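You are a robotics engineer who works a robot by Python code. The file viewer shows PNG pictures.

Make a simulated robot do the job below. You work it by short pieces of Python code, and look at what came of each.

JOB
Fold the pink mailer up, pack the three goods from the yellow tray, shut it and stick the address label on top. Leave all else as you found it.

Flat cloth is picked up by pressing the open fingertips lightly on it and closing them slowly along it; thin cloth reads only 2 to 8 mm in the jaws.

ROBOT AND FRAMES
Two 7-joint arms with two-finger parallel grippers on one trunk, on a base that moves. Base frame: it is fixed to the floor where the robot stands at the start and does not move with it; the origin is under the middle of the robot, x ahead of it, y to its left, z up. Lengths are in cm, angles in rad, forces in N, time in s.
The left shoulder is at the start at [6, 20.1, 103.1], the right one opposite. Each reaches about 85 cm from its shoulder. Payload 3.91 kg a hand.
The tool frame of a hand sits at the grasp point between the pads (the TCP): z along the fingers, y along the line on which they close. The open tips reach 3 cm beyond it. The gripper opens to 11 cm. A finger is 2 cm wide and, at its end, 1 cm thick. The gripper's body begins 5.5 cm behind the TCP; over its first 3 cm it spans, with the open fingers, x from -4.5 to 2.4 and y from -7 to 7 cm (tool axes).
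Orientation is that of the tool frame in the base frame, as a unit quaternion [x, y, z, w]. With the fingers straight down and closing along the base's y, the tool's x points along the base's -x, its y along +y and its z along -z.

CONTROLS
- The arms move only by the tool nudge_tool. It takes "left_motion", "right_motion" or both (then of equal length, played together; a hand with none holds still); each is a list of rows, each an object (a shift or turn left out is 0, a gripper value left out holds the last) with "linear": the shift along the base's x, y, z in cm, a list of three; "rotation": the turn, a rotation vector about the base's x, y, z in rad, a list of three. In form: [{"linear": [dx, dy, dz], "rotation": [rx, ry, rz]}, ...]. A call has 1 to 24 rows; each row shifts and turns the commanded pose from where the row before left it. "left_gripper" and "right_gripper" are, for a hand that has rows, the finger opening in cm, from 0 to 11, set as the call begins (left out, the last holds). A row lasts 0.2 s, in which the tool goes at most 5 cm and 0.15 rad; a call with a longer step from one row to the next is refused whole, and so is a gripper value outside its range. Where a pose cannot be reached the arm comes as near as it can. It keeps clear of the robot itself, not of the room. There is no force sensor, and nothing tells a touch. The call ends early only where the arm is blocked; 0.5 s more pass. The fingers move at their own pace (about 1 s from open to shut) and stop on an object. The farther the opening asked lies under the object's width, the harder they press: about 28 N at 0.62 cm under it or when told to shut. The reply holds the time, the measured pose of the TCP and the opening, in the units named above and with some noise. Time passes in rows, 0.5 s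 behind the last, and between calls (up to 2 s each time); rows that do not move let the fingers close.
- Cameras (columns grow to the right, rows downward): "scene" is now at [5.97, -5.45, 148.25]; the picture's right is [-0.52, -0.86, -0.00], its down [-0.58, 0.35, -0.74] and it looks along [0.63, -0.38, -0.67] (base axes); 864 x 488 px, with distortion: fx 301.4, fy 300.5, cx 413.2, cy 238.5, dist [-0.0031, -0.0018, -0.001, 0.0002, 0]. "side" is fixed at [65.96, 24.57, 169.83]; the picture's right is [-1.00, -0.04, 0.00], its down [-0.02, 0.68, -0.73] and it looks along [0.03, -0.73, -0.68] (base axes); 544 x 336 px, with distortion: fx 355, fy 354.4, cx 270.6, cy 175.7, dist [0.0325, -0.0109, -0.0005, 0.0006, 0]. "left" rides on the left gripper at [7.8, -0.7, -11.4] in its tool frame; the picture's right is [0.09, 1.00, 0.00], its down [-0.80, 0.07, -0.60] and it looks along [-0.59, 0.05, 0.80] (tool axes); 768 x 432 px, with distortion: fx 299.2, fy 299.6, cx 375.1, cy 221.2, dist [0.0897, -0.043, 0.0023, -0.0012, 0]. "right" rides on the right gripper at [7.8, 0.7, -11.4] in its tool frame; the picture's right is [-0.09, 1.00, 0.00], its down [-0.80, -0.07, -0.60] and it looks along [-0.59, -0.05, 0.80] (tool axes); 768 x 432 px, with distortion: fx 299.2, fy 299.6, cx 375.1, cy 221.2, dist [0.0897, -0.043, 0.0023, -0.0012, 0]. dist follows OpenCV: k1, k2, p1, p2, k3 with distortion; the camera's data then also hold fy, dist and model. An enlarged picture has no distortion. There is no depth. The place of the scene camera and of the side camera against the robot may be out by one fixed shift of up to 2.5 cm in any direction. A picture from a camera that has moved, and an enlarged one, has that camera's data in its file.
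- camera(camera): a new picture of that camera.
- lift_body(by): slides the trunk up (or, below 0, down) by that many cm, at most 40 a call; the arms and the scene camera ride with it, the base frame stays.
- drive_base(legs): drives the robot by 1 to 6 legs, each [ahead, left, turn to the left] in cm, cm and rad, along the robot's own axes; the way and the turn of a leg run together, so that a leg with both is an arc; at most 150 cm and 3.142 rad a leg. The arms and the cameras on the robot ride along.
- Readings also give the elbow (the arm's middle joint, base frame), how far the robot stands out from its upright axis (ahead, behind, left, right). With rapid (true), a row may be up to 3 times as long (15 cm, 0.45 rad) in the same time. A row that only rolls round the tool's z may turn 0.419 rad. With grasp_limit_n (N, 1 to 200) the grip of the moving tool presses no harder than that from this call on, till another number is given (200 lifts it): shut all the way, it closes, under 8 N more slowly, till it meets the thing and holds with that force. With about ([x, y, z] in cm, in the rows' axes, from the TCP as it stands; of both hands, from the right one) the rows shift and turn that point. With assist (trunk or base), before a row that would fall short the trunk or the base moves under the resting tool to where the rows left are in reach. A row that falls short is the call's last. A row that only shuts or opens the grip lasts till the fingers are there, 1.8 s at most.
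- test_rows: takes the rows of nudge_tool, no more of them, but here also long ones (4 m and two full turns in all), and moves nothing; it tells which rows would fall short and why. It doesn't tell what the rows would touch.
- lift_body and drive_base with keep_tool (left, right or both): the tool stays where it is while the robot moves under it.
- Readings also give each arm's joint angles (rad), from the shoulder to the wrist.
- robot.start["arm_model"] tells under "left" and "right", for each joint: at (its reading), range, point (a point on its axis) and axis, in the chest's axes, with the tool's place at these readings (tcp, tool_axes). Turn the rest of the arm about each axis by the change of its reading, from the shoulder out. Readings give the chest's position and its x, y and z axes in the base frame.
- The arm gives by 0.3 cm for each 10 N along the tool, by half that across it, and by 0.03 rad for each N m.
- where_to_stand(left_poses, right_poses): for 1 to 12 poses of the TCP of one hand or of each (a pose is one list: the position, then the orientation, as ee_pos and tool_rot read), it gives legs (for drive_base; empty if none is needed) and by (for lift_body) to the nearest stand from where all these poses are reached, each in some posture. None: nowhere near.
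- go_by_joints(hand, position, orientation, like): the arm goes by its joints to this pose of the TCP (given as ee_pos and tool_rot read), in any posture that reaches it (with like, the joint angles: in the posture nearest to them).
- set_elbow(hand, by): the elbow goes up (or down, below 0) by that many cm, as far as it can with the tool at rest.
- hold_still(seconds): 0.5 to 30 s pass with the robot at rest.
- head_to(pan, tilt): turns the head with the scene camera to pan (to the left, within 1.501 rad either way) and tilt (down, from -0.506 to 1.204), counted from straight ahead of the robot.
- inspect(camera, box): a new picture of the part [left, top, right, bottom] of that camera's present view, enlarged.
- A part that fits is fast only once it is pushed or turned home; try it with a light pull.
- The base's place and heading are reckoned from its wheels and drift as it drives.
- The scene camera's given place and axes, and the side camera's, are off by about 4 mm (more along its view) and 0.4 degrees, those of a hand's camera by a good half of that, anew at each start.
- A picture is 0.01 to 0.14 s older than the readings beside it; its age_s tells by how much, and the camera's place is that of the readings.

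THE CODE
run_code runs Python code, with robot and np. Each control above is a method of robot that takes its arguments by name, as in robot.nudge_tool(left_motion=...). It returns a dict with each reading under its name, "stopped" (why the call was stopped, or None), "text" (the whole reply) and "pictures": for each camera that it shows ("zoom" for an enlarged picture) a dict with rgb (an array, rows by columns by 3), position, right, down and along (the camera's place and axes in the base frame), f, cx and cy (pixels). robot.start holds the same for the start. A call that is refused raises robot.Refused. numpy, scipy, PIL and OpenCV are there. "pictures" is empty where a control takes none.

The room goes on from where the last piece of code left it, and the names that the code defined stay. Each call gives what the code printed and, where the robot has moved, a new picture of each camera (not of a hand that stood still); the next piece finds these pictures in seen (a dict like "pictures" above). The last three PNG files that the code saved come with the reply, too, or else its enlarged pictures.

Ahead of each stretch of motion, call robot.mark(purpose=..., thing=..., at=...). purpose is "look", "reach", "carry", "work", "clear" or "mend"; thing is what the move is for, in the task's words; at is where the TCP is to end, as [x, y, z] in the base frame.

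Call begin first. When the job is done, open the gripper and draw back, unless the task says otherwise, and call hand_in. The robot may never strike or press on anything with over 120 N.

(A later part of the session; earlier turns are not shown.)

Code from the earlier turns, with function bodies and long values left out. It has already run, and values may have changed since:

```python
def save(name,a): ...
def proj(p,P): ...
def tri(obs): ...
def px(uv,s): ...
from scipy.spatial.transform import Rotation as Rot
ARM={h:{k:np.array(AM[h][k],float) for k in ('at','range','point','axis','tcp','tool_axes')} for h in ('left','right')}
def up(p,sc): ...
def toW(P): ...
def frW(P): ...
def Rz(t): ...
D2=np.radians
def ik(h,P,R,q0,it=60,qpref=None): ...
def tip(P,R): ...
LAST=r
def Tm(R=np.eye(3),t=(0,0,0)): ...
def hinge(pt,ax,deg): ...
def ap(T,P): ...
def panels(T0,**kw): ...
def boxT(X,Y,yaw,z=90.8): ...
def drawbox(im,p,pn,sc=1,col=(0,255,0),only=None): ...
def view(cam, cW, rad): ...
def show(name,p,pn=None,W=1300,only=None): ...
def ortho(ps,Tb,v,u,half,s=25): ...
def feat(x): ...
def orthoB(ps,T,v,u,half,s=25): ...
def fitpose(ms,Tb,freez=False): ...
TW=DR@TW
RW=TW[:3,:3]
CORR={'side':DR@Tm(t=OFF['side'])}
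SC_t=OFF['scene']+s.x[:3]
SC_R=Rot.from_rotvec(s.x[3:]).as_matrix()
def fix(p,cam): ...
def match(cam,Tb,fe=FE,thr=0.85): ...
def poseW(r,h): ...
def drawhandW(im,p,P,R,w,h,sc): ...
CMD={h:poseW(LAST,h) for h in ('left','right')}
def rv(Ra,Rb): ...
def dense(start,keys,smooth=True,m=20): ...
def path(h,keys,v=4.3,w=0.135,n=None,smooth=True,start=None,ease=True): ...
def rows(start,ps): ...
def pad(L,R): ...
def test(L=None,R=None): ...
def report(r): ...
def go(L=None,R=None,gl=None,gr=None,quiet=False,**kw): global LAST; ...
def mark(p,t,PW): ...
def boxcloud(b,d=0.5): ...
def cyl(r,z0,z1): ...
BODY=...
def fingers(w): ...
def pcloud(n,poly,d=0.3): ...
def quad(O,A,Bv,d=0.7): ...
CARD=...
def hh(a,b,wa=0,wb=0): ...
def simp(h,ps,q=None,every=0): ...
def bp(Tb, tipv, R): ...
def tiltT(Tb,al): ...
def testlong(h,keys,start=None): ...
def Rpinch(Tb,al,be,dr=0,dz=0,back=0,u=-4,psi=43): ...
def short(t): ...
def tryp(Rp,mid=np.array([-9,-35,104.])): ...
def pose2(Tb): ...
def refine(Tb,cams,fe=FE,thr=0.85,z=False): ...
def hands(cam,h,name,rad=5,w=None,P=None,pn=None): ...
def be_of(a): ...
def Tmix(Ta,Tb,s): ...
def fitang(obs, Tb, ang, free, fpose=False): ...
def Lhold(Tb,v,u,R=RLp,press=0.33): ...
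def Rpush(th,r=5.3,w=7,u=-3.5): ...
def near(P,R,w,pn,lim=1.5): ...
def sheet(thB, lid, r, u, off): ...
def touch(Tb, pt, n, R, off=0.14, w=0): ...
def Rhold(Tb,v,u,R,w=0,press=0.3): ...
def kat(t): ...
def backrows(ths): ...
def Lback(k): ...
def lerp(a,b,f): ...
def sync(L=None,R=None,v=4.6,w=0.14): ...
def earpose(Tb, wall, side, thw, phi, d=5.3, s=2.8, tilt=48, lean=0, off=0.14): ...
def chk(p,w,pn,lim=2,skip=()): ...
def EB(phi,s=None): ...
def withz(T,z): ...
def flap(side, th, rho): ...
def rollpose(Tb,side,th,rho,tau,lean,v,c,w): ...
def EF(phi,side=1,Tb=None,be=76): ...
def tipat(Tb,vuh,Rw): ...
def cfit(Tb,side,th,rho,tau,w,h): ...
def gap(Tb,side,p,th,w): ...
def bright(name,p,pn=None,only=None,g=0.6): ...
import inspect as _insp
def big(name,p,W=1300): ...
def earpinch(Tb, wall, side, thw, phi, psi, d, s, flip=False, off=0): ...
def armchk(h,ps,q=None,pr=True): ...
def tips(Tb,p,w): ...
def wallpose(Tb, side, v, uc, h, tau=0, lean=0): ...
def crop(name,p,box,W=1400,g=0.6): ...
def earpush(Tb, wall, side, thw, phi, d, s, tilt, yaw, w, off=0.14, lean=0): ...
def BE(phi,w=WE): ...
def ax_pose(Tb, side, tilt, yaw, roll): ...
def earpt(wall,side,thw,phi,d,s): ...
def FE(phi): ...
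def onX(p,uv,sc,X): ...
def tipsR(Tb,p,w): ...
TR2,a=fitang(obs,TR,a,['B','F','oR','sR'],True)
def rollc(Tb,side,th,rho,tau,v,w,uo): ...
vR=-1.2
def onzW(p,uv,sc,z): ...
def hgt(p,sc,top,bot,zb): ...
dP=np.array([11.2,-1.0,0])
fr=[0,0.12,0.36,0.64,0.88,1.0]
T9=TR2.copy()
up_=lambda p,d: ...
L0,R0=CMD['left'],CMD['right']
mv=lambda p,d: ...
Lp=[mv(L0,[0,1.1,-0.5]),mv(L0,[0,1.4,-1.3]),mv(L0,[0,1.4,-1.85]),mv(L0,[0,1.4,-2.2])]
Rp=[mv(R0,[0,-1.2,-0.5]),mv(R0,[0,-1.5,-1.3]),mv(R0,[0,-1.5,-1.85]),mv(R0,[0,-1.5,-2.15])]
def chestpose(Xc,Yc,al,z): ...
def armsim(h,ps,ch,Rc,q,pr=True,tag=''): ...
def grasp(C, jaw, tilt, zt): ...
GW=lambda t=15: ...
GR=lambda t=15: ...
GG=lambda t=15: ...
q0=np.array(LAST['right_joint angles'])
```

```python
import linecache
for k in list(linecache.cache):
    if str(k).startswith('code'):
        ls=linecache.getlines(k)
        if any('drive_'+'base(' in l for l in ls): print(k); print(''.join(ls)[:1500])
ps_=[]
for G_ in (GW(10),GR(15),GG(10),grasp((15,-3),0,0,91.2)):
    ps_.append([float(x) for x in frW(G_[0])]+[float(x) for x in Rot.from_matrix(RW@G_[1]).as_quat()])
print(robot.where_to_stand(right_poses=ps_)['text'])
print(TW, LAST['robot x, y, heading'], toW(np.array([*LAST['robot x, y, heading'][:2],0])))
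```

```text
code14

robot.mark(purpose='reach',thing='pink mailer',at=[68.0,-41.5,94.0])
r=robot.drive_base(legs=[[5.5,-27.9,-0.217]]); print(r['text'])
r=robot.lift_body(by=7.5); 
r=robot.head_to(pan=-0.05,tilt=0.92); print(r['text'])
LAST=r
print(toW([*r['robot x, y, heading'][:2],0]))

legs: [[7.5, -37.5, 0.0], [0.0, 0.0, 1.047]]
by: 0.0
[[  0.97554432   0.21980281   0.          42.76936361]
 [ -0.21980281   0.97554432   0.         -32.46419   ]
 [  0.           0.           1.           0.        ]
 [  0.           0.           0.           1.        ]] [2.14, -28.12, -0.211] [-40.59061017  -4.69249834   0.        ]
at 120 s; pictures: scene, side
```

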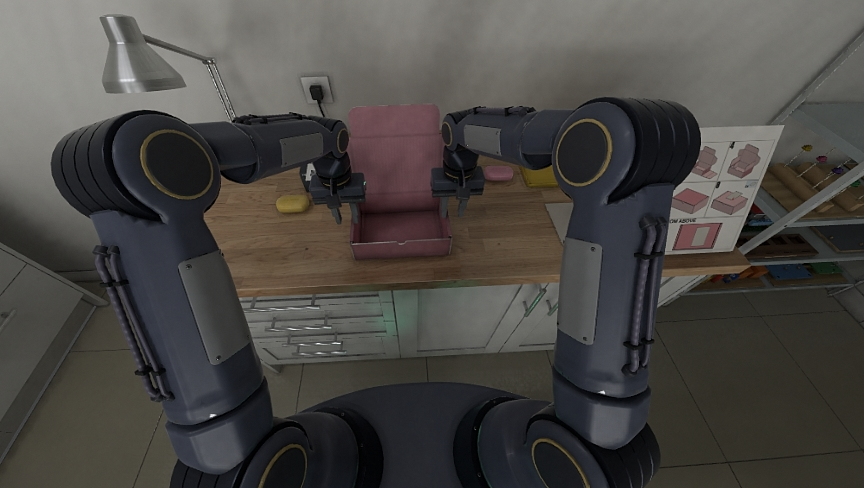

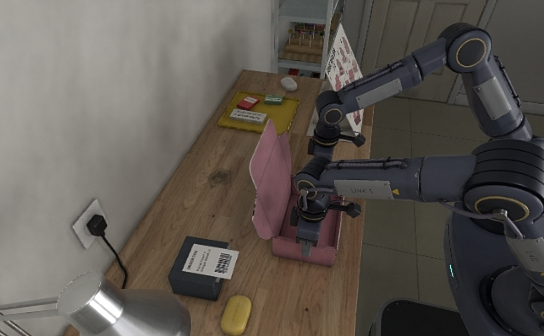

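```python
mark('clear','pink mailer',CMD['right'][0]+np.array([0,0,3.9]))
r=robot.lift_body(by=3.9); LAST=r
for h in ('left','right'): print(h,(poseW(r,h)[0]-CMD[h][0]).round(2))
print(r['text'][-330:])
g3=view('right',np.array([45,-58,92.]),11); bright('a',g3,g=0.5)
g2=view('side',np.array([45,-57,92.]),8); bright('b',g2,g=0.8)
g1=view('scene',np.array([45,-57,92.]),11); bright('c',g1,g=0.8)
```

```text
left [-0.04 -0.02  4.04]
right [0.01 0.26 4.08]
0.307]
right_elbow: [25.45, -53.66, 140.08]
trunk travel left (down, up): [-58.9, 0.1]
robot x, y, heading: [2.14, -28.12, -0.211]
stands out: [59.6, 28.7, 30.6, 29.3]
chest position: [2.57, -28.36, 114.28]
chest axes: [[0.9765, -0.2154, -0.0026], [0.2154, 0.9765, -0.0001], [0.0026, -0.0004, 1.0]]
head pan, tilt: [-0.052, 0.918]
at 121 s; pictures: scene, right, left, side, a.png, b.png, c.png
```

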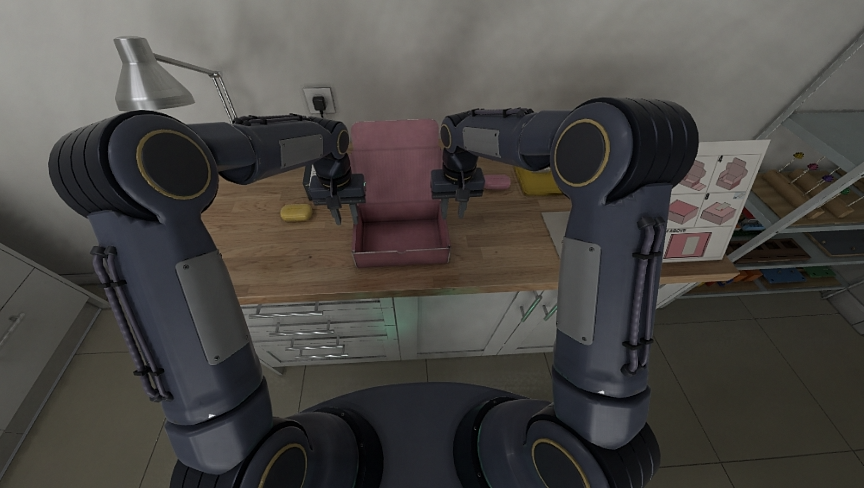

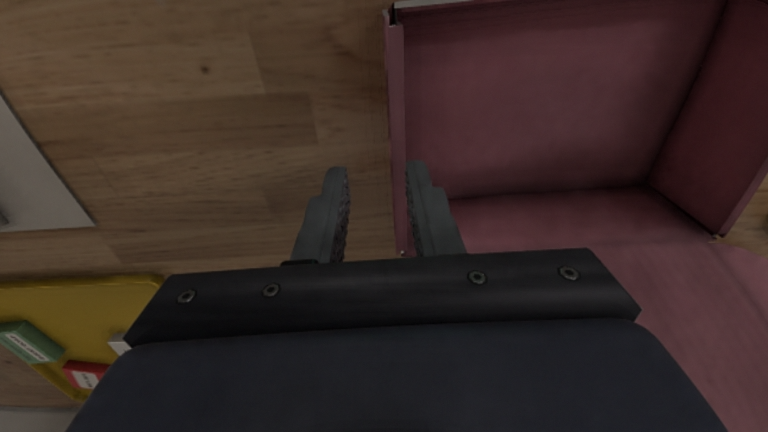

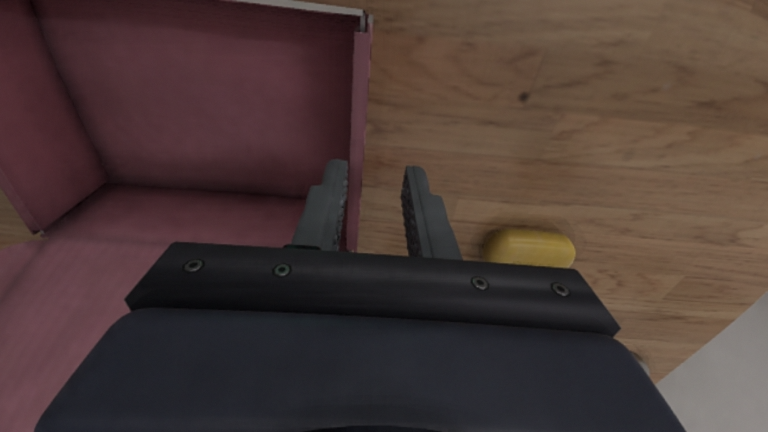

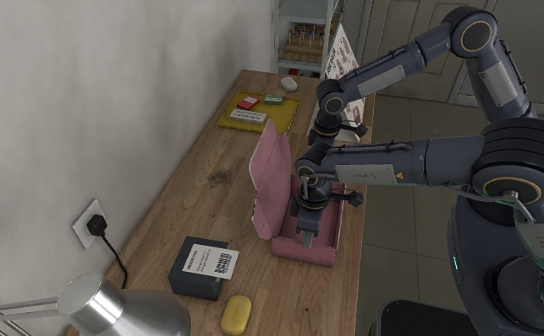

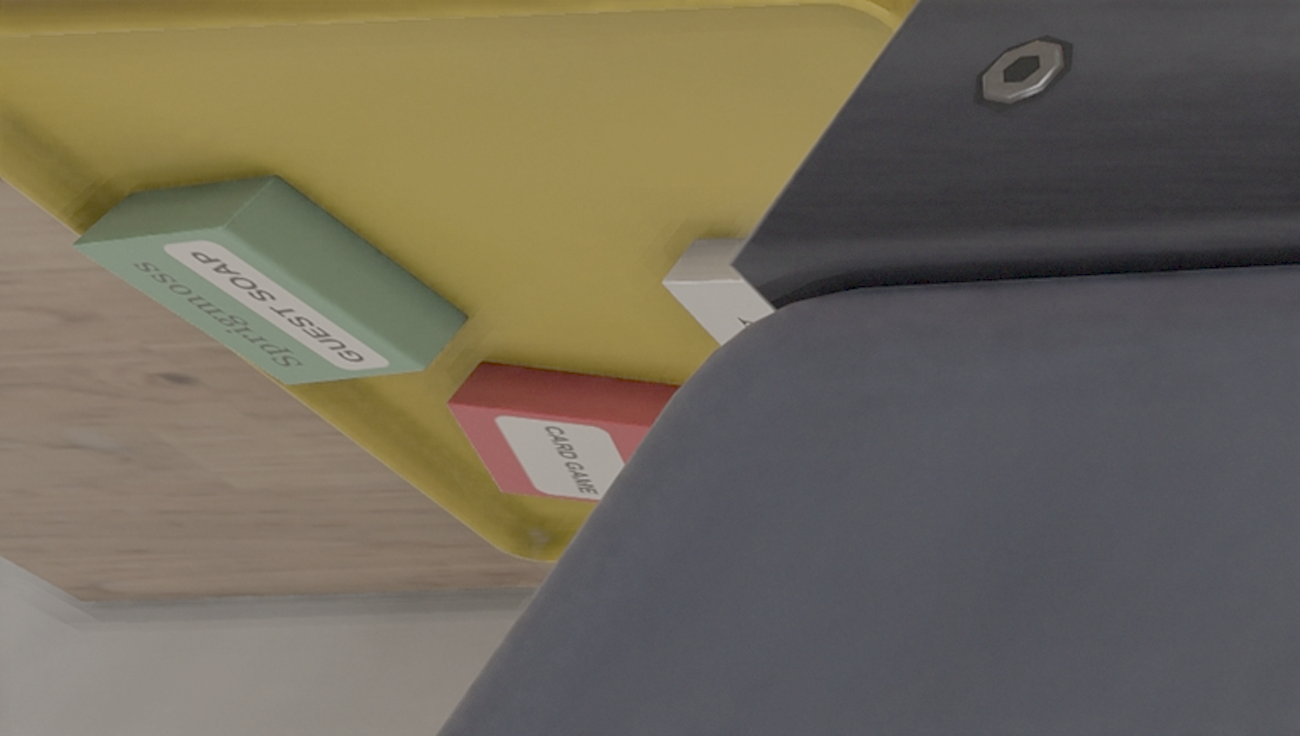

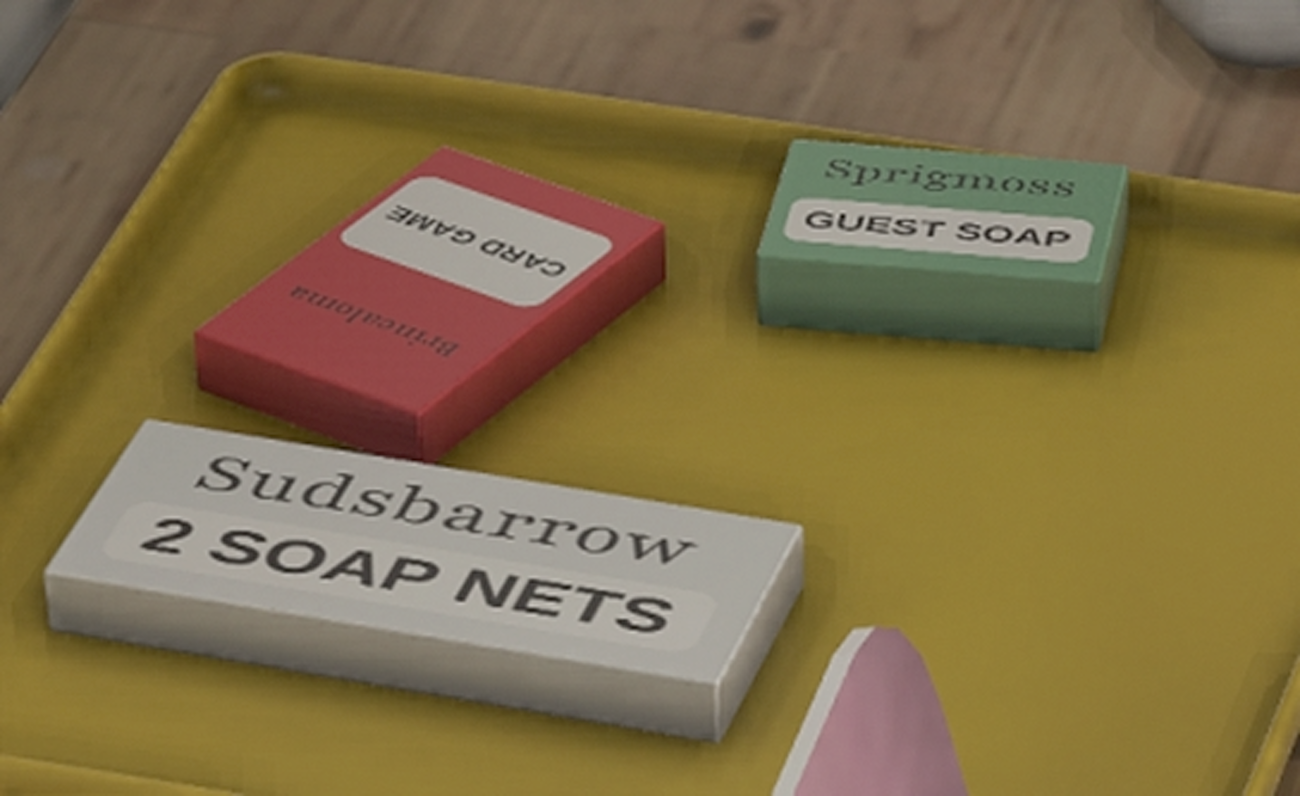

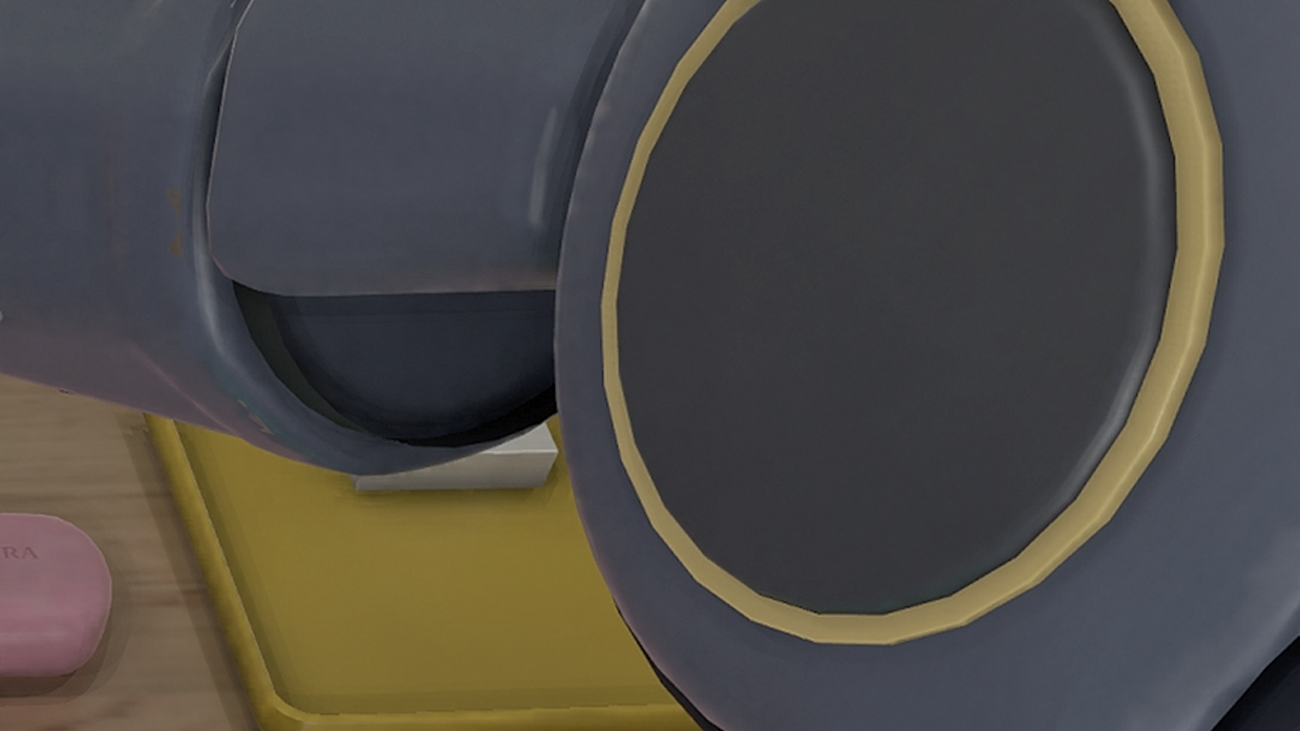

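```python
for h in ('left','right'): CMD[h]=up_(CMD[h],3.9)
s3=1300/g3['rgb'].shape[1]; s2=1300/g2['rgb'].shape[1]; s1=1300/g1['rgb'].shape[1]
for n,u3,u2 in [('g nr',(75,243),(1128,166)),('g nl',(223,227),(1100,283)),('g fl',(422,371),(757,255)),('g fr',(285,383),(792,140)),('g nl b',(275,176),(1098,349)),('g fl b',(468,319),(758,323)),('r nr',(448,405),(664,223)),('r nr b',(483,363),(665,280)),('r fr',(502,492),(445,147)),('w nr',(663,282),(802,526)),('w nr b',(695,240),(803,585))]:
    X,res=tri([(g3,*px(u3,s3)),(g2,*px(u2,s2))]); print(n,toW(X).round(2),res, 'hand@',onzW(g3,u3,s3,90.9).round(1) if n.endswith('b') else '', onzW(g2,u2,s2,90.9).round(1) if n.endswith('b') else '')
for n,u1,u2 in [('w nr',(556,452),(802,526)),('w nr b',(543,487),(803,585)),('w nl b',(358,490),(718,741))]:
    X,res=tri([(g1,*px(u1,s1)),(g2,*px(u2,s2))]); print('scene',n,toW(X).round(2),res)
a.update(oR=90,sR=90,iR=90,oL=90,sL=90,iL=90,feL=90,feR=90,beL=90,beR=90,B=87,F=87); pn=panels(T9,**a)
v1=view('scene',ap(T9,[2,0,7]),15); v2=view('side',ap(T9,[3,5,9]),17)
bright('a',v1,pn,only=['F','B','base','oL','oR','lid','tuck','wL','wR']); bright('b',v2,pn,only=['F','B','base','oL','oR','lid','tuck','wL','wR'])
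```

```text
g nr [ 37.31 -66.12  93.15] [0.08 0.08] hand@  
g nl [ 36.83 -61.6   93.18] [0.11 0.11] hand@  
g fl [ 43.79 -61.1   93.11] [0.15 0.15] hand@  
g fr [ 44.29 -65.68  93.04] [0.14 0.14] hand@  
g nl b [ 36.87 -61.72  91.58] [0.11 0.11] hand@ [ 37.8 -63.3  90.9] [ 37.1 -62.6  90.9]
g fl b [ 43.81 -61.1   91.5 ] [0.13 0.13] hand@ [ 44.9 -62.5  90.9] [ 44.  -61.8  90.9]
r nr [ 46.04 -62.11  92.87] [0.11 0.11] hand@  
r nr b [ 46.06 -62.13  91.54] [0.12 0.12] hand@ [ 47.2 -63.6  90.9] [ 46.3 -62.9  90.9]
r fr [ 51.25 -63.94  92.82] [0.12 0.12] hand@  
w nr [ 40.53 -52.31  92.75] [0.11 0.11] hand@  
w nr b [ 40.52 -52.29  91.44] [0.13 0.13] hand@ [ 41.4 -53.3  90.9] [ 40.7 -52.8  90.9]
scene w nr [ 40.65 -52.67  92.35] [0.01 0.01]
scene w nr b [ 40.68 -52.78  90.96] [0.02 0.02]
scene w nl b [ 40.87 -47.29  90.96] [0. 0.]
at 121 s; pictures: a.png, b.png
```

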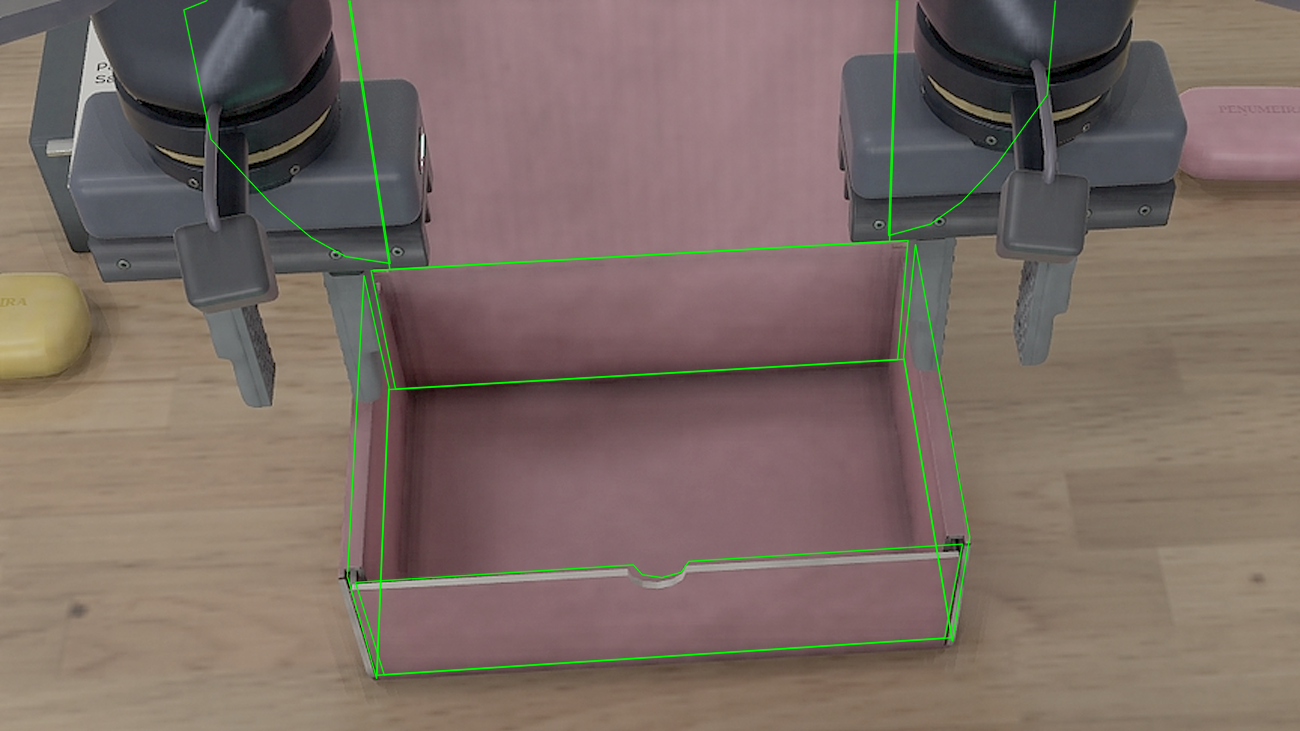

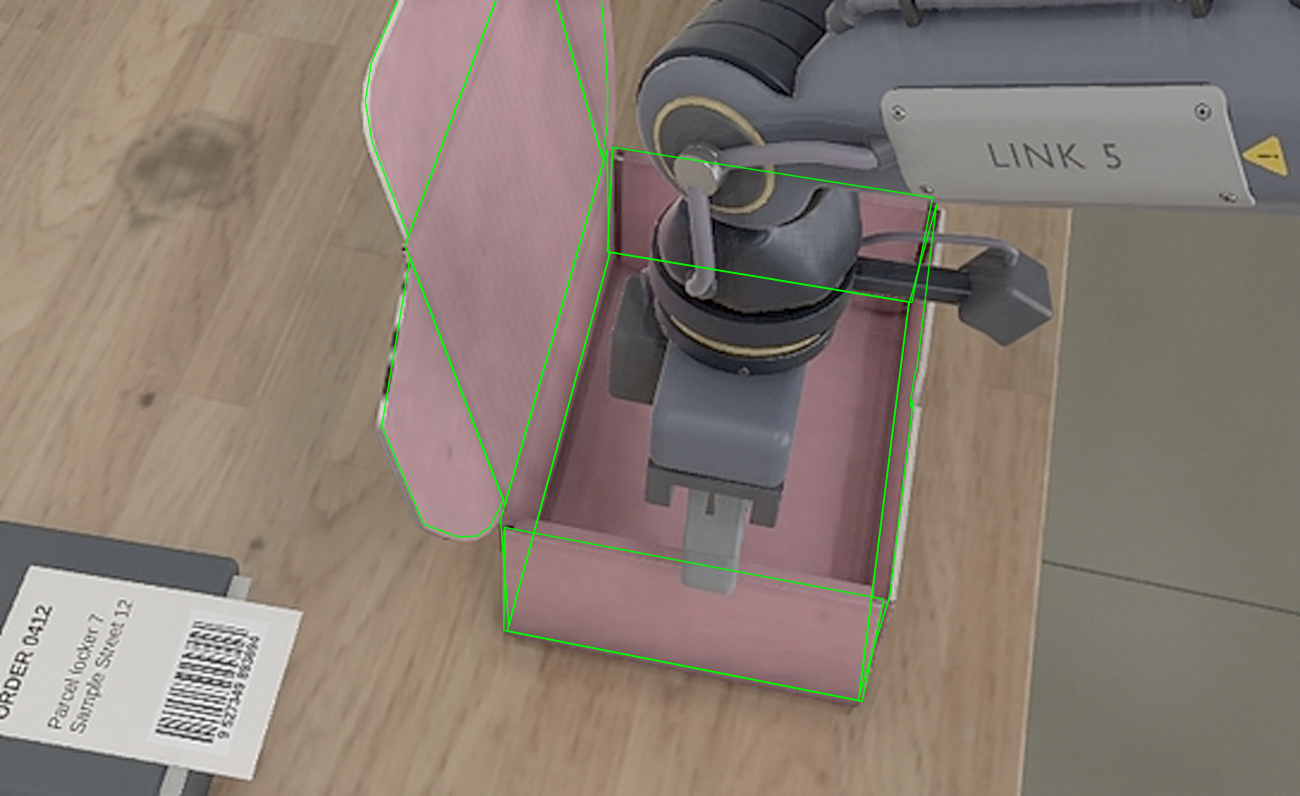

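```python
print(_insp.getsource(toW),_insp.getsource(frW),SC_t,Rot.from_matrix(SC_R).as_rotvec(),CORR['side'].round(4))
GOODS={}
for n,cs,zt in [('white',[(45,570),(148,419),(802,526),(720,679)],92.35),('red',[(195,333),(445,147),(664,223),(420,416)],92.27),('green',[(757,255),(792,140),(1128,166),(1100,283)],92.55)]:
    C=np.array([onzW(g2,c,s2,zt) for c in cs]); GOODS[n]=C; e=C[0]-C[3]+C[1]-C[2]
    print(n,C[:,:2].round(1).tolist(),C.mean(0).round(2),np.linalg.norm(C-np.roll(C,1,0),axis=1).round(1),'dir',np.degrees(np.arctan2(e[1],e[0])).round(1))
sv1=1300/v1['rgb'].shape[1]; sv2=1300/v2['rgb'].shape[1]
obs=[(v1,sv1,(351,587),'F',(-14.9,11.55)),(v1,sv1,(960,551),'F',(-14.9,-11.55)),(v1,sv1,(657,584),'F',(-13.85,0)),(v1,sv1,(343,577),'oL',(-7.8,19.2)),(v1,sv1,(967,541),'oR',(-7.8,-19.2)),(v1,sv1,(375,677),'oL',(-7.8,11.85)),(v1,sv1,(950,642),'oR',(-7.8,-11.85)),
(v2,sv2,(505,529),'oL',(7.8,19.2)),(v2,sv2,(886,603),'oL',(-7.8,19.2)),(v2,sv2,(893,598),'F',(-14.9,11.55)),(v2,sv2,(380,424),'wL',(27.15,17.1)),(v2,sv2,(406,248),'lid',(30.05,10.75))]
T9,a=fitang(obs,T9,a,['F','lid'],True)
KN=[onzW(v1,(78,610),sv1,90.64),onzW(v1,(1258,578),sv1,90.64),onzW(v2,(147,399),sv2,90.64),onzW(v2,(257,544),sv2,90.64),onzW(g2,(760,25),s2,90.64)]
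print(np.round(KN,2))
pr=robot.camera(camera='right')['pictures']['right']; pl=robot.camera(camera='left')['pictures']['left']
print('hand knots',onzW(pr,(205,70),1,90.9).round(2),onzW(pl,(524,97),1,90.97).round(2))
# sweep of the drive
r=LAST; c0=toW(r['chest position']); ax=RW.T@np.array(r['chest axes'][0]); h0=np.arctan2(ax[1],ax[0]); print(c0,h0)
def twist(D,th):
    V=np.array([[np.sin(th),-(1-np.cos(th))],[1-np.cos(th),np.sin(th)]])/th if abs(th)>1e-6 else np.eye(2); return np.linalg.solve(V,D)
def along(tw,th,f):
    t=th*f; V=np.array([[np.sin(t),-(1-np.cos(t))],[1-np.cos(t),np.sin(t)]])/th; return V@tw,t
b0=toW(np.array([*r['robot x, y, heading'][:2],0]))
th=D2(45)-h0; tw=twist((Rz(-h0)@(np.array([-32.6,-40,0])-b0))[:2],th); print(tw,th)
pn=panels(T9,**a)
for f in (0.25,0.5,0.75,1):
    d,t=along(tw,th,f); nb=b0+Rz(h0)@np.array([*d,0])
    print(f,nb.round(1),[( (nb+Rz(t)@(CMD[h][0]-b0)).round(1), chk((nb+Rz(t)@(CMD[h][0]-b0),Rz(t)@CMD[h][1]),3,pn,4.5)) for h in ('left','right')])
```

```text
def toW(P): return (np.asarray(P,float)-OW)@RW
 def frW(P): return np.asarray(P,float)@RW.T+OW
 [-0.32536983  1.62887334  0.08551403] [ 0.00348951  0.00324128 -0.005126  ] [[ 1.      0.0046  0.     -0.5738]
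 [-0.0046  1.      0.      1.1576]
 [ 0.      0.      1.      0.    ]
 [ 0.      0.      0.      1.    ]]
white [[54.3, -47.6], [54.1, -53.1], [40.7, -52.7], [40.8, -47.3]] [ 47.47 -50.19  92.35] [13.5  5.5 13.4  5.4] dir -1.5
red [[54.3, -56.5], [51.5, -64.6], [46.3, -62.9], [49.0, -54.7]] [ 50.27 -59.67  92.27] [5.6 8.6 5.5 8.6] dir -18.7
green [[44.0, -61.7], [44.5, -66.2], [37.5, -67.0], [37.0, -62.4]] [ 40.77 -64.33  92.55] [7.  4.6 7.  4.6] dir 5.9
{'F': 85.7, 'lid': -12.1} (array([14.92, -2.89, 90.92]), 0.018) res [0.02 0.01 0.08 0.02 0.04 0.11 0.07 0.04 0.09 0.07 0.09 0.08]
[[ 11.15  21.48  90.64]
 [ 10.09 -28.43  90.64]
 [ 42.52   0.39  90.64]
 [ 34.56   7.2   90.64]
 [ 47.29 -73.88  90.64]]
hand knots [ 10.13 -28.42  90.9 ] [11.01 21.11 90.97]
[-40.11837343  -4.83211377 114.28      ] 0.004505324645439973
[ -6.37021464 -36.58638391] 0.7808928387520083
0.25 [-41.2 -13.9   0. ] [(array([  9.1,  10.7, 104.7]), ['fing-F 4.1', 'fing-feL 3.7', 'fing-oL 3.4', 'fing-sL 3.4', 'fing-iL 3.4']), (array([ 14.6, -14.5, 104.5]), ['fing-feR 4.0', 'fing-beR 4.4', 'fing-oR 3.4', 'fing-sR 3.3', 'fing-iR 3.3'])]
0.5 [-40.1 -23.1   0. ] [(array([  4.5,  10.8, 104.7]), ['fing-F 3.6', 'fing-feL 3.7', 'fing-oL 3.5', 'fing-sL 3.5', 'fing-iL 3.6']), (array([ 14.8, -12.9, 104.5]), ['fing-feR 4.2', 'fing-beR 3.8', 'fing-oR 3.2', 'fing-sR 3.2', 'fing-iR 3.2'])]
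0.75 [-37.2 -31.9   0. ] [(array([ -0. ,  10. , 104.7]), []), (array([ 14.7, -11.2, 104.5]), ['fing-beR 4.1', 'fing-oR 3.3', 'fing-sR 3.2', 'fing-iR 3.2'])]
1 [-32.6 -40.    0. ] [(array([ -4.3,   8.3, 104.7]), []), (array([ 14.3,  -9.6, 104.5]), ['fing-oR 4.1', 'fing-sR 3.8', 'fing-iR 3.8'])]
at 121 s; pictures: none, as the robot has not moved
```

```python
SIDEW=dict(T=np.linalg.inv(TW)@CORR['side'])   # side camera's correction, into the work frame
mark('reach','goods in the yellow tray',np.array([14.3,-9.6,104.5]))
Wb={h:(Rz(-h0)@(CMD[h][0]-c0),Rz(-h0)@CMD[h][1]) for h in ('left','right')}
M0={h:poseW(LAST,h) for h in ('left','right')}
r=robot.drive_base(legs=[[float(tw[0]),float(tw[1]),float(th)]]); LAST=r; print(r['text'])
c1=toW(r['chest position']); ax=RW.T@np.array(r['chest axes'][0]); h1=np.arctan2(ax[1],ax[0]); print(c1,np.degrees(h1))
for h in ('left','right'): print(h,poseW(r,h)[0].round(2),(c1+Rz(h1)@Wb[h][0]).round(2))
```

```text
time_s: 123.9
left_ee_pos: [40.32, -23.95, 104.77]
left_tool_rot: [-0.284, 0.959, 0.001, 0.002]
left_grip_width: 3.0
left_joint angles: [-0.23, 0.721, -0.058, 1.424, -0.351, 1.082, 0.372]
left_elbow: [12.78, -29.93, 139.83]
right_ee_pos: [54.31, -45.48, 104.78]
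right_tool_rot: [-0.287, 0.958, -0.002, -0.001]
right_grip_width: 2.99
right_joint angles: [-0.387, 0.782, -0.229, 1.372, -0.208, 1.087, 0.307]
right_elbow: [36.83, -66.86, 139.9]
trunk travel left (down, up): [-58.7, 0.3]
robot x, y, heading: [2.45, -64.88, 0.566]
stands out: [59.5, 28.7, 30.6, 29.3]
chest position: [2.47, -64.92, 114.35]
chest axes: [[0.8437, 0.5368, -0.0024], [-0.5368, 0.8437, 0.0], [0.002, 0.0013, 1.0]]
head pan, tilt: [-0.052, 0.918]
[-32.17993718 -40.51999449 114.35      ] 45.163809686583484
left [ -4.26   7.77 104.77] [ -4.43   7.66 104.77]
right [ 14.12 -10.16 104.78] [ 14.17 -10.24 104.54]
at 124 s; pictures: scene, right, left, side
```

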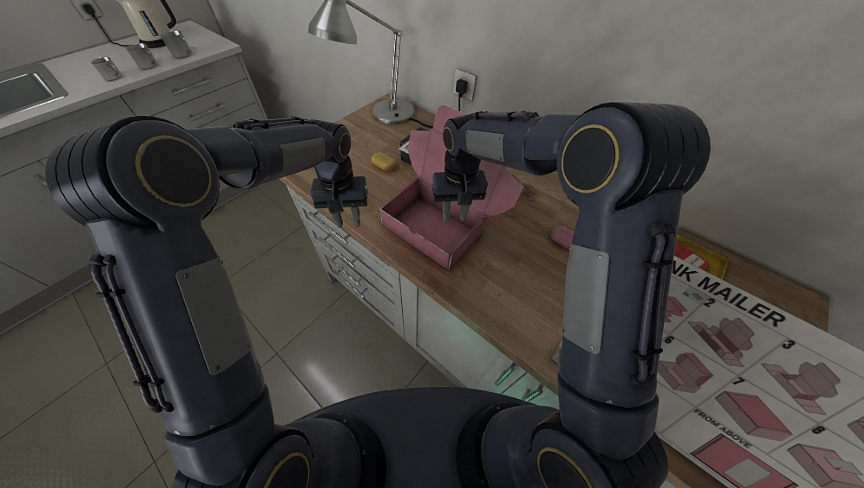

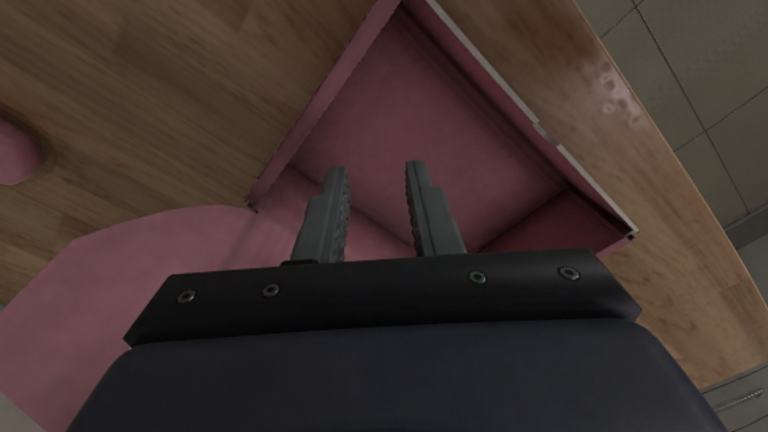

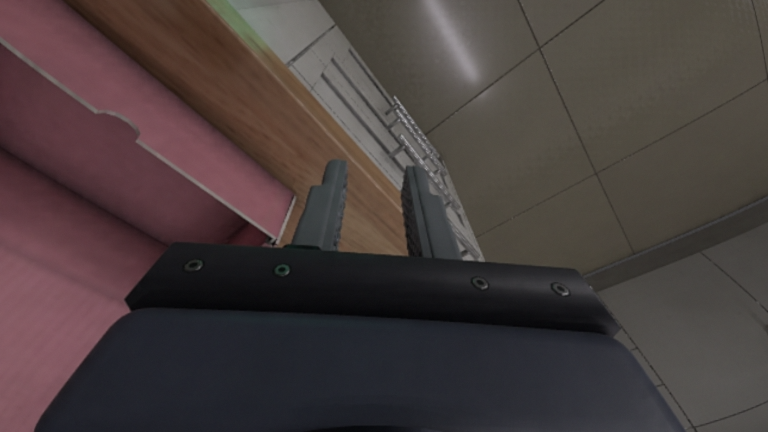

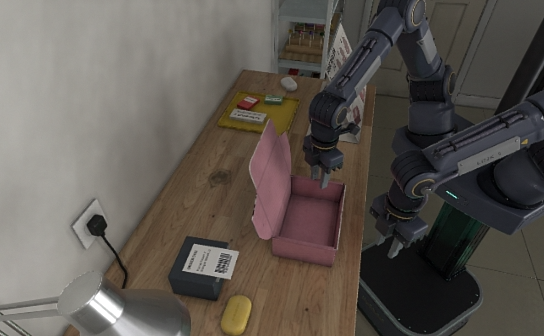

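```python
for h in ('left','right'): CMD[h]=(c1+Rz(h1)@Wb[h][0],Rz(h1)@Wb[h][1])
pn=panels(T9,**a); ON=['F','B','base','oL','oR','lid','wR']
pr=robot.camera(camera='right')['pictures']['right']; bright('a',pr,pn,only=ON)
pl=robot.camera(camera='left')['pictures']['left']; bright('b',pl,pn,only=ON)
v1=view('scene',ap(T9,[2,0,5]),22); bright('c',v1,pn,only=ON)
```

```text
at 124 s; pictures: a.png, b.png, c.png
```

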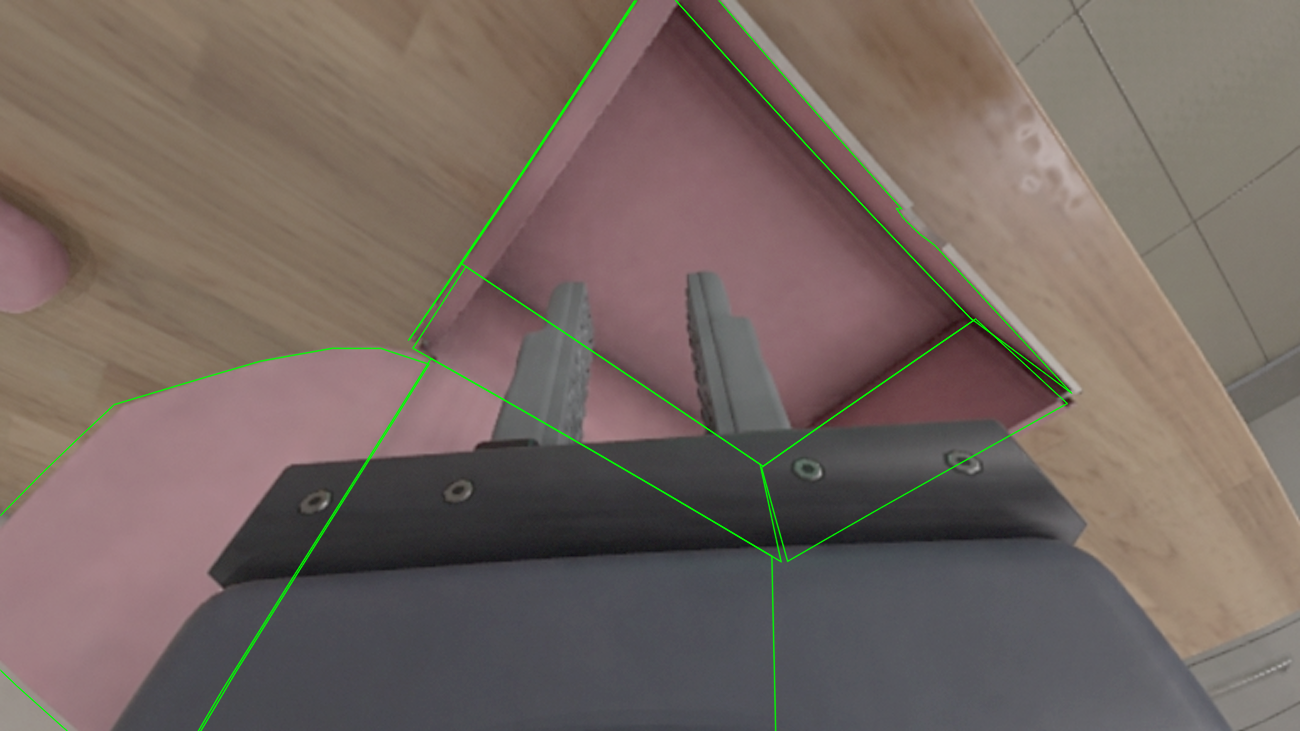

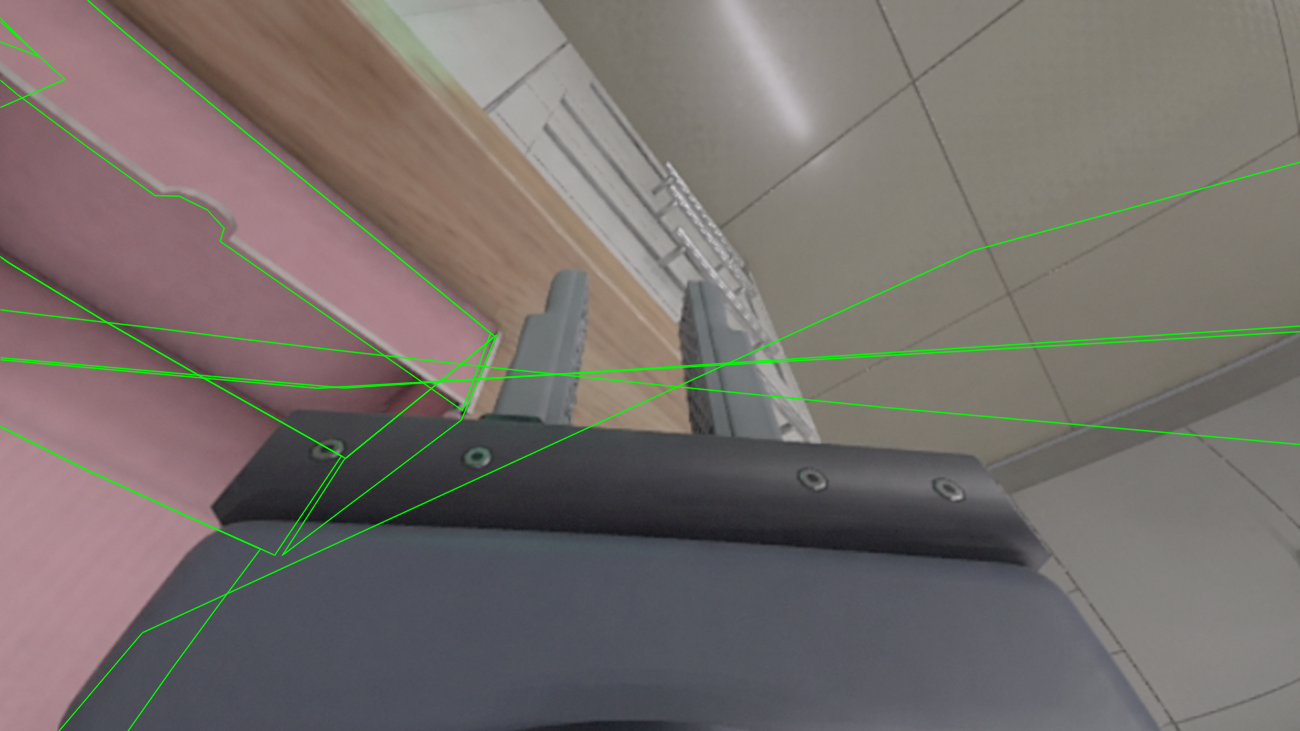

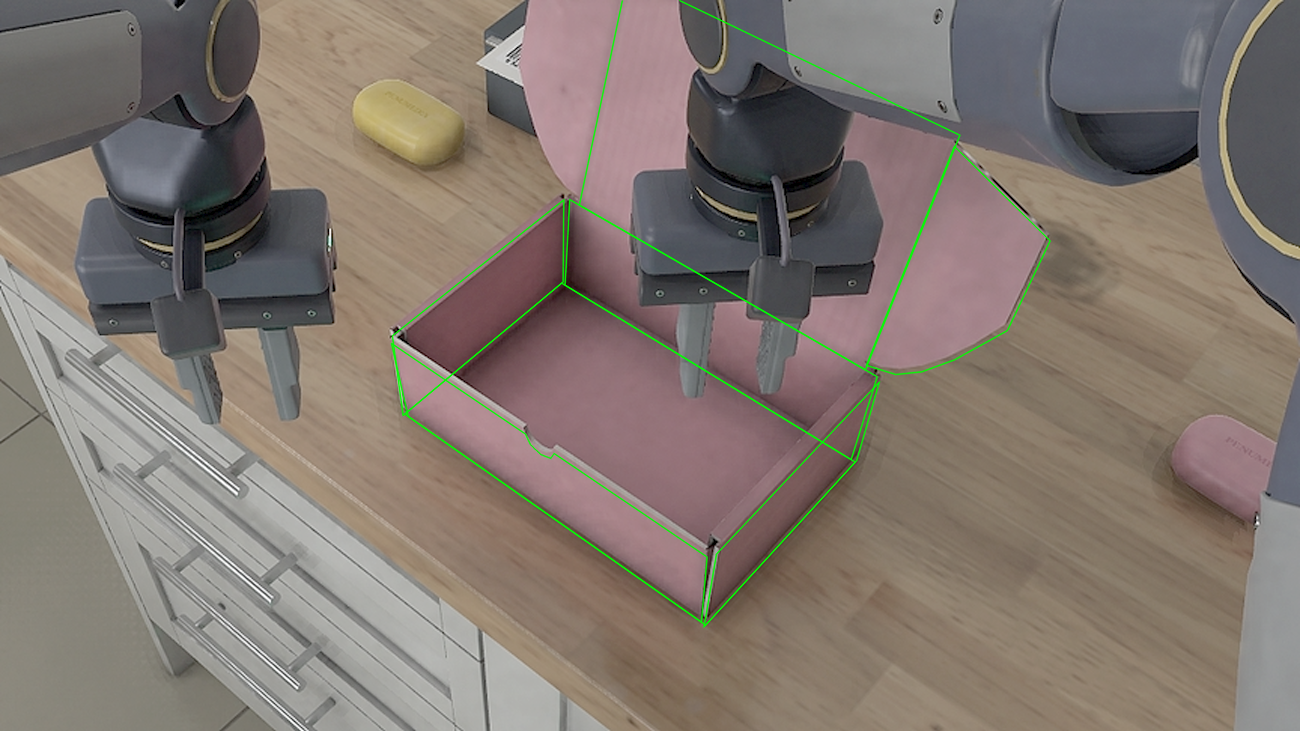

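```python
def simnow(h,ps,q=None,tag=''):
    ch=toW(LAST['chest position']); Rc=RW.T@np.array(LAST['chest axes']).T
    return armsim(h,ps,ch,Rc,np.array(LAST[h+'_joint angles']) if q is None else q,tag=tag)[0]
def minchk(ps,w,pn,lim=3,skip=()):
    d={}
    for i,p in enumerate(ps):
        for x in chk(p,w,pn,lim,skip):
            k,v_=x.rsplit(' ',1)
            if float(v_)<d.get(k,(9,0))[0]: d[k]=(float(v_),i)
    return d
yb=np.degrees(pose2(T9)[1])
ZT=91.25   # commanded tip height in the tray
ZB=91.22   # in the box
def gp(C,jaw,tilt,z): return grasp(C,jaw,tilt,z)
GWp=gp((45.4,-50.13),-1.5,12,ZT); PWp=gp(ap(T9,[-2.4,-2.1,0])[:2],90+yb,12,ZB)
GRp=gp((50.27,-59.67),-18.7,18,ZT); PRp=gp(ap(T9,[3.7,3.6,0])[:2],yb,18,ZB)
GGp=gp((40.77,-64.33),-84.1,10,ZT); PGp=gp(ap(T9,[3.7,-6.0,0])[:2],yb,10,ZB)
def via(x,y,z,jaw,tilt): return grasp((x,y),jaw,tilt,z)
K1=[via(18,-24,103,28,5),via(30,-35,102.5,12,9),via(41,-46,99.5,2,12),up_(GWp,4)]
P1=path('right',K1); print(len(P1),minchk(dense(CMD['right'],P1,False,2),7.5,pn)); q=simnow('right',P1+[GWp],tag='to white')
K2=[up_(GWp,4.5),via(41,-45,100.5,6,12),via(30,-34,102.5,28,12),via(17,-23,103,56,12),via(12,-11,102,82,12),up_(PWp,8),PWp]
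P2=path('right',K2,start=GWp); print(len(P2),minchk(dense(GWp,P2,False,2),5.5,pn)); q=simnow('right',P2,q,tag='white in')
K3=[up_(PWp,8.5),via(13,-13,102.5,72,12),via(19,-25,103,46,13),via(31,-36,102.5,18,15),via(44,-50,100,-10,18),up_(GRp,4),GRp]
P3=path('right',K3,start=PWp); print(len(P3),minchk(dense(PWp,P3,False,2)[8:],10.3,pn)); q=simnow('right',P3,q,tag='to red')
K4=[up_(GRp,4.5),via(44,-50,100.5,-12,18),via(31,-36,102.5,-3,18),via(20,-25,103,1,18),via(16,-11,102.5,1,18),up_(PRp,8.5),PRp]
P4=path('right',K4,start=GRp); print(len(P4),minchk(dense(GRp,P4,False,2),8.6,pn)); q=simnow('right',P4,q,tag='red in')
K5=[up_(PRp,8.5),via(16,-11,102.5,0,16),via(20,-25,103,-12,14),via(32,-37,102.5,-38,12),via(39,-53,100,-68,10),up_(GGp,4),GGp]
P5=path('right',K5,start=PRp); print(len(P5),minchk(dense(PRp,P5,False,2),9.4,pn)); q=simnow('right',P5,q,tag='to green')
K6=[up_(GGp,4.5),via(39,-53,100.5,-68,10),via(32,-37,102.5,-38,10),via(20,-25,103,-12,10),up_(PGp,9.5),PGp]
P6=path('right',K6,start=GGp); print(len(P6),minchk(dense(GGp,P6,False,2),7.8,pn)); q=simnow('right',P6,q,tag='green in')
test(None,P1)
```

```text
14 {}
to white right err 0.00 marg 0.87 card 4.4 q4min 1.15 |q6|min 0.76 q [ 0.52  0.81 -0.43  1.16  0.07  0.76 -0.01] elb [ 15. -49. 132.] wr [ 41. -50. 114.]
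19 {'fing-TABLE': (0.6, 0), 'body-CARD': (3.4, 13), 'fing-F': (1.1, 38), 'body-F': (1.1, 38), 'fing-base': (0.3, 38)}
white in right err 0.00 marg 0.77 card 3.5 q4min 1.16 |q6|min 0.65 q [-0.22  0.94 -0.04  1.46 -0.31  0.65 -0.39] elb [  6. -32. 135.] wr [ 13. -10. 114.]
21 {'body-CARD': (2.8, 18), 'fing-TABLE': (0.6, 34)}
to red right err 0.00 marg 0.77 card 2.8 q4min 0.96 |q6|min 0.67 q [ 0.66  0.89 -0.49  0.96  0.14  0.76  0.15] elb [ 17. -52. 129.] wr [ 43. -57. 114.]
22 {'fing-TABLE': (0.6, 0), 'fing-sL': (1.7, 41), 'fing-iL': (1.7, 41), 'fing-beL': (2.1, 41), 'fing-oL': (2.4, 41), 'fing-base': (0.3, 44), 'fing-feL': (2.6, 44), 'body-oL': (2.5, 44), 'body-sL': (1.9, 44), 'body-iL': (1.9, 44), 'body-feL': (2.7, 44)}
red in right err 0.00 marg 0.76 card 5.0 q4min 0.96 |q6|min 0.64 q [-0.55  1.27 -0.55  1.01 -0.11  0.9   1.18] elb [ -3. -22. 129.] wr [ 11.   1. 114.]
22 {'body-feL': (2.7, 0), 'body-oL': (2.5, 0), 'body-sL': (1.9, 0), 'body-iL': (1.9, 0), 'fing-base': (0.3, 0), 'fing-feL': (2.2, 0), 'fing-beL': (1.7, 0), 'fing-oL': (2.0, 0), 'fing-sL': (1.3, 0), 'fing-iL': (1.3, 0), 'fing-TABLE': (0.6, 0), 'fing-wR': (2.1, 19)}
to green right err 0.00 marg 0.83 card 4.0 q4min 0.98 |q6|min 0.79 q [ 0.54  0.87 -0.82  1.12  0.31  0.96  1.12] elb [ 16. -49. 130.] wr [ 40. -60. 115.]
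20 {'fing-TABLE': (0.6, 0), 'fing-wR': (2.8, 27), 'fing-oR': (0.4, 37), 'fing-sR': (0.0, 37), 'fing-iR': (0.1, 37), 'fing-beR': (0.1, 38), 'body-lid': (2.0, 40), 'body-oR': (1.1, 40), 'body-sR': (1.1, 40), 'body-iR': (1.1, 40), 'fing-base': (0.3, 40), 'fing-feR': (2.4, 40), 'body-beR': (1.9, 40), 'body-B': (2.9, 40), 'body-feR': (2.4, 40), 'body-wR': (2.9, 40), 'fing-B': (3.0, 40)}
green in right err 0.00 marg 0.89 card 5.4 q4min 1.12 |q6|min 0.76 q [-0.48  1.05 -0.52  1.37 -0.05  0.76  0.99] elb [ -0. -27. 135.] wr [ 15.  -9. 115.]
14 rows: every row is in reach
at 124 s; pictures: scene, side
```

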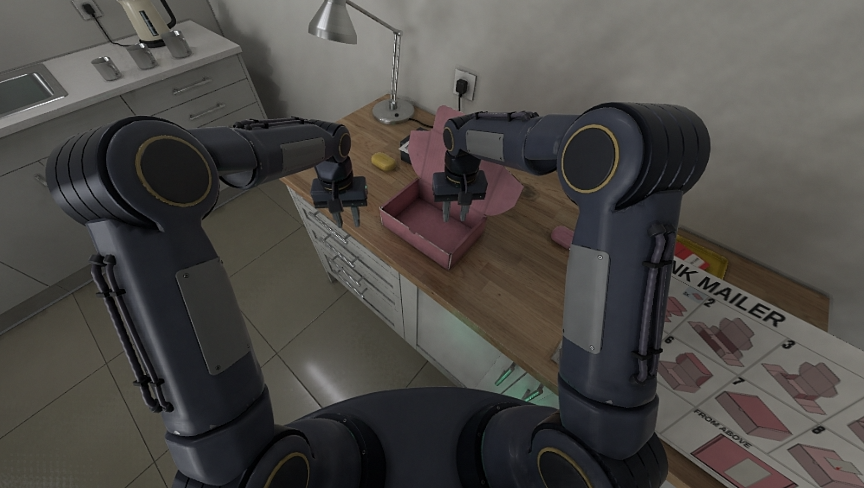

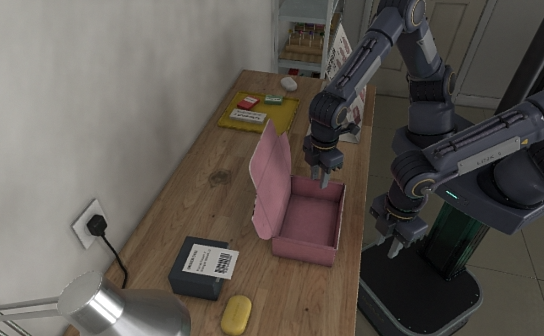

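```python
mark('reach','soap nets box',GWp[0])
r=go(None,P1,gr=7.6)
print(toW(r['right_elbow']))
def drawgoods(im,p,sc,G=None):
    import cv2
    for n,C in (G or GOODS).items():
        q_=(proj(p,frW(C))*sc).round().astype(np.int32); cv2.polylines(im,[q_],True,(0,255,255),1,cv2.LINE_AA)
pr=robot.camera(camera='right')['pictures']['right']; sc=1300/768
im=np.clip(255*(up(pr,sc)/255.)**0.7,0,255).astype(np.uint8); drawgoods(im,pr,sc,{n:C+np.array([0,0,0.27]) for n,C in GOODS.items()}); save('a.png',im)
bright('b',view('side',np.array([30,-50,108.]),26),g=0.8)
bright('c',view('scene',np.array([25,-48,112.]),20),g=0.8)
```

```text
left W [ -4.23   7.61 104.8 ] meas-cmd [ 0.2  -0.05  0.03] [ 0.005 -0.002  0.001] grip 3.0 q [-0.23, 0.721, -0.058, 1.422, -0.351, 1.082, 0.372]
right W [ 44.64 -50.14  98.34] meas-cmd [-0.13 -0.03 -0.03] [-0.004  0.005 -0.003] grip 7.58 q [0.487, 0.728, -0.433, 1.166, 0.035, 0.838, 0.023]
['time_s: 127.9', "right joints allow a turn about the tool's z of: [3.491, -3.491]"] stopped: None
[ 13.62664575 -49.51147157 134.24      ]
at 128 s; pictures: scene, right, side, a.png, b.png, c.png
```

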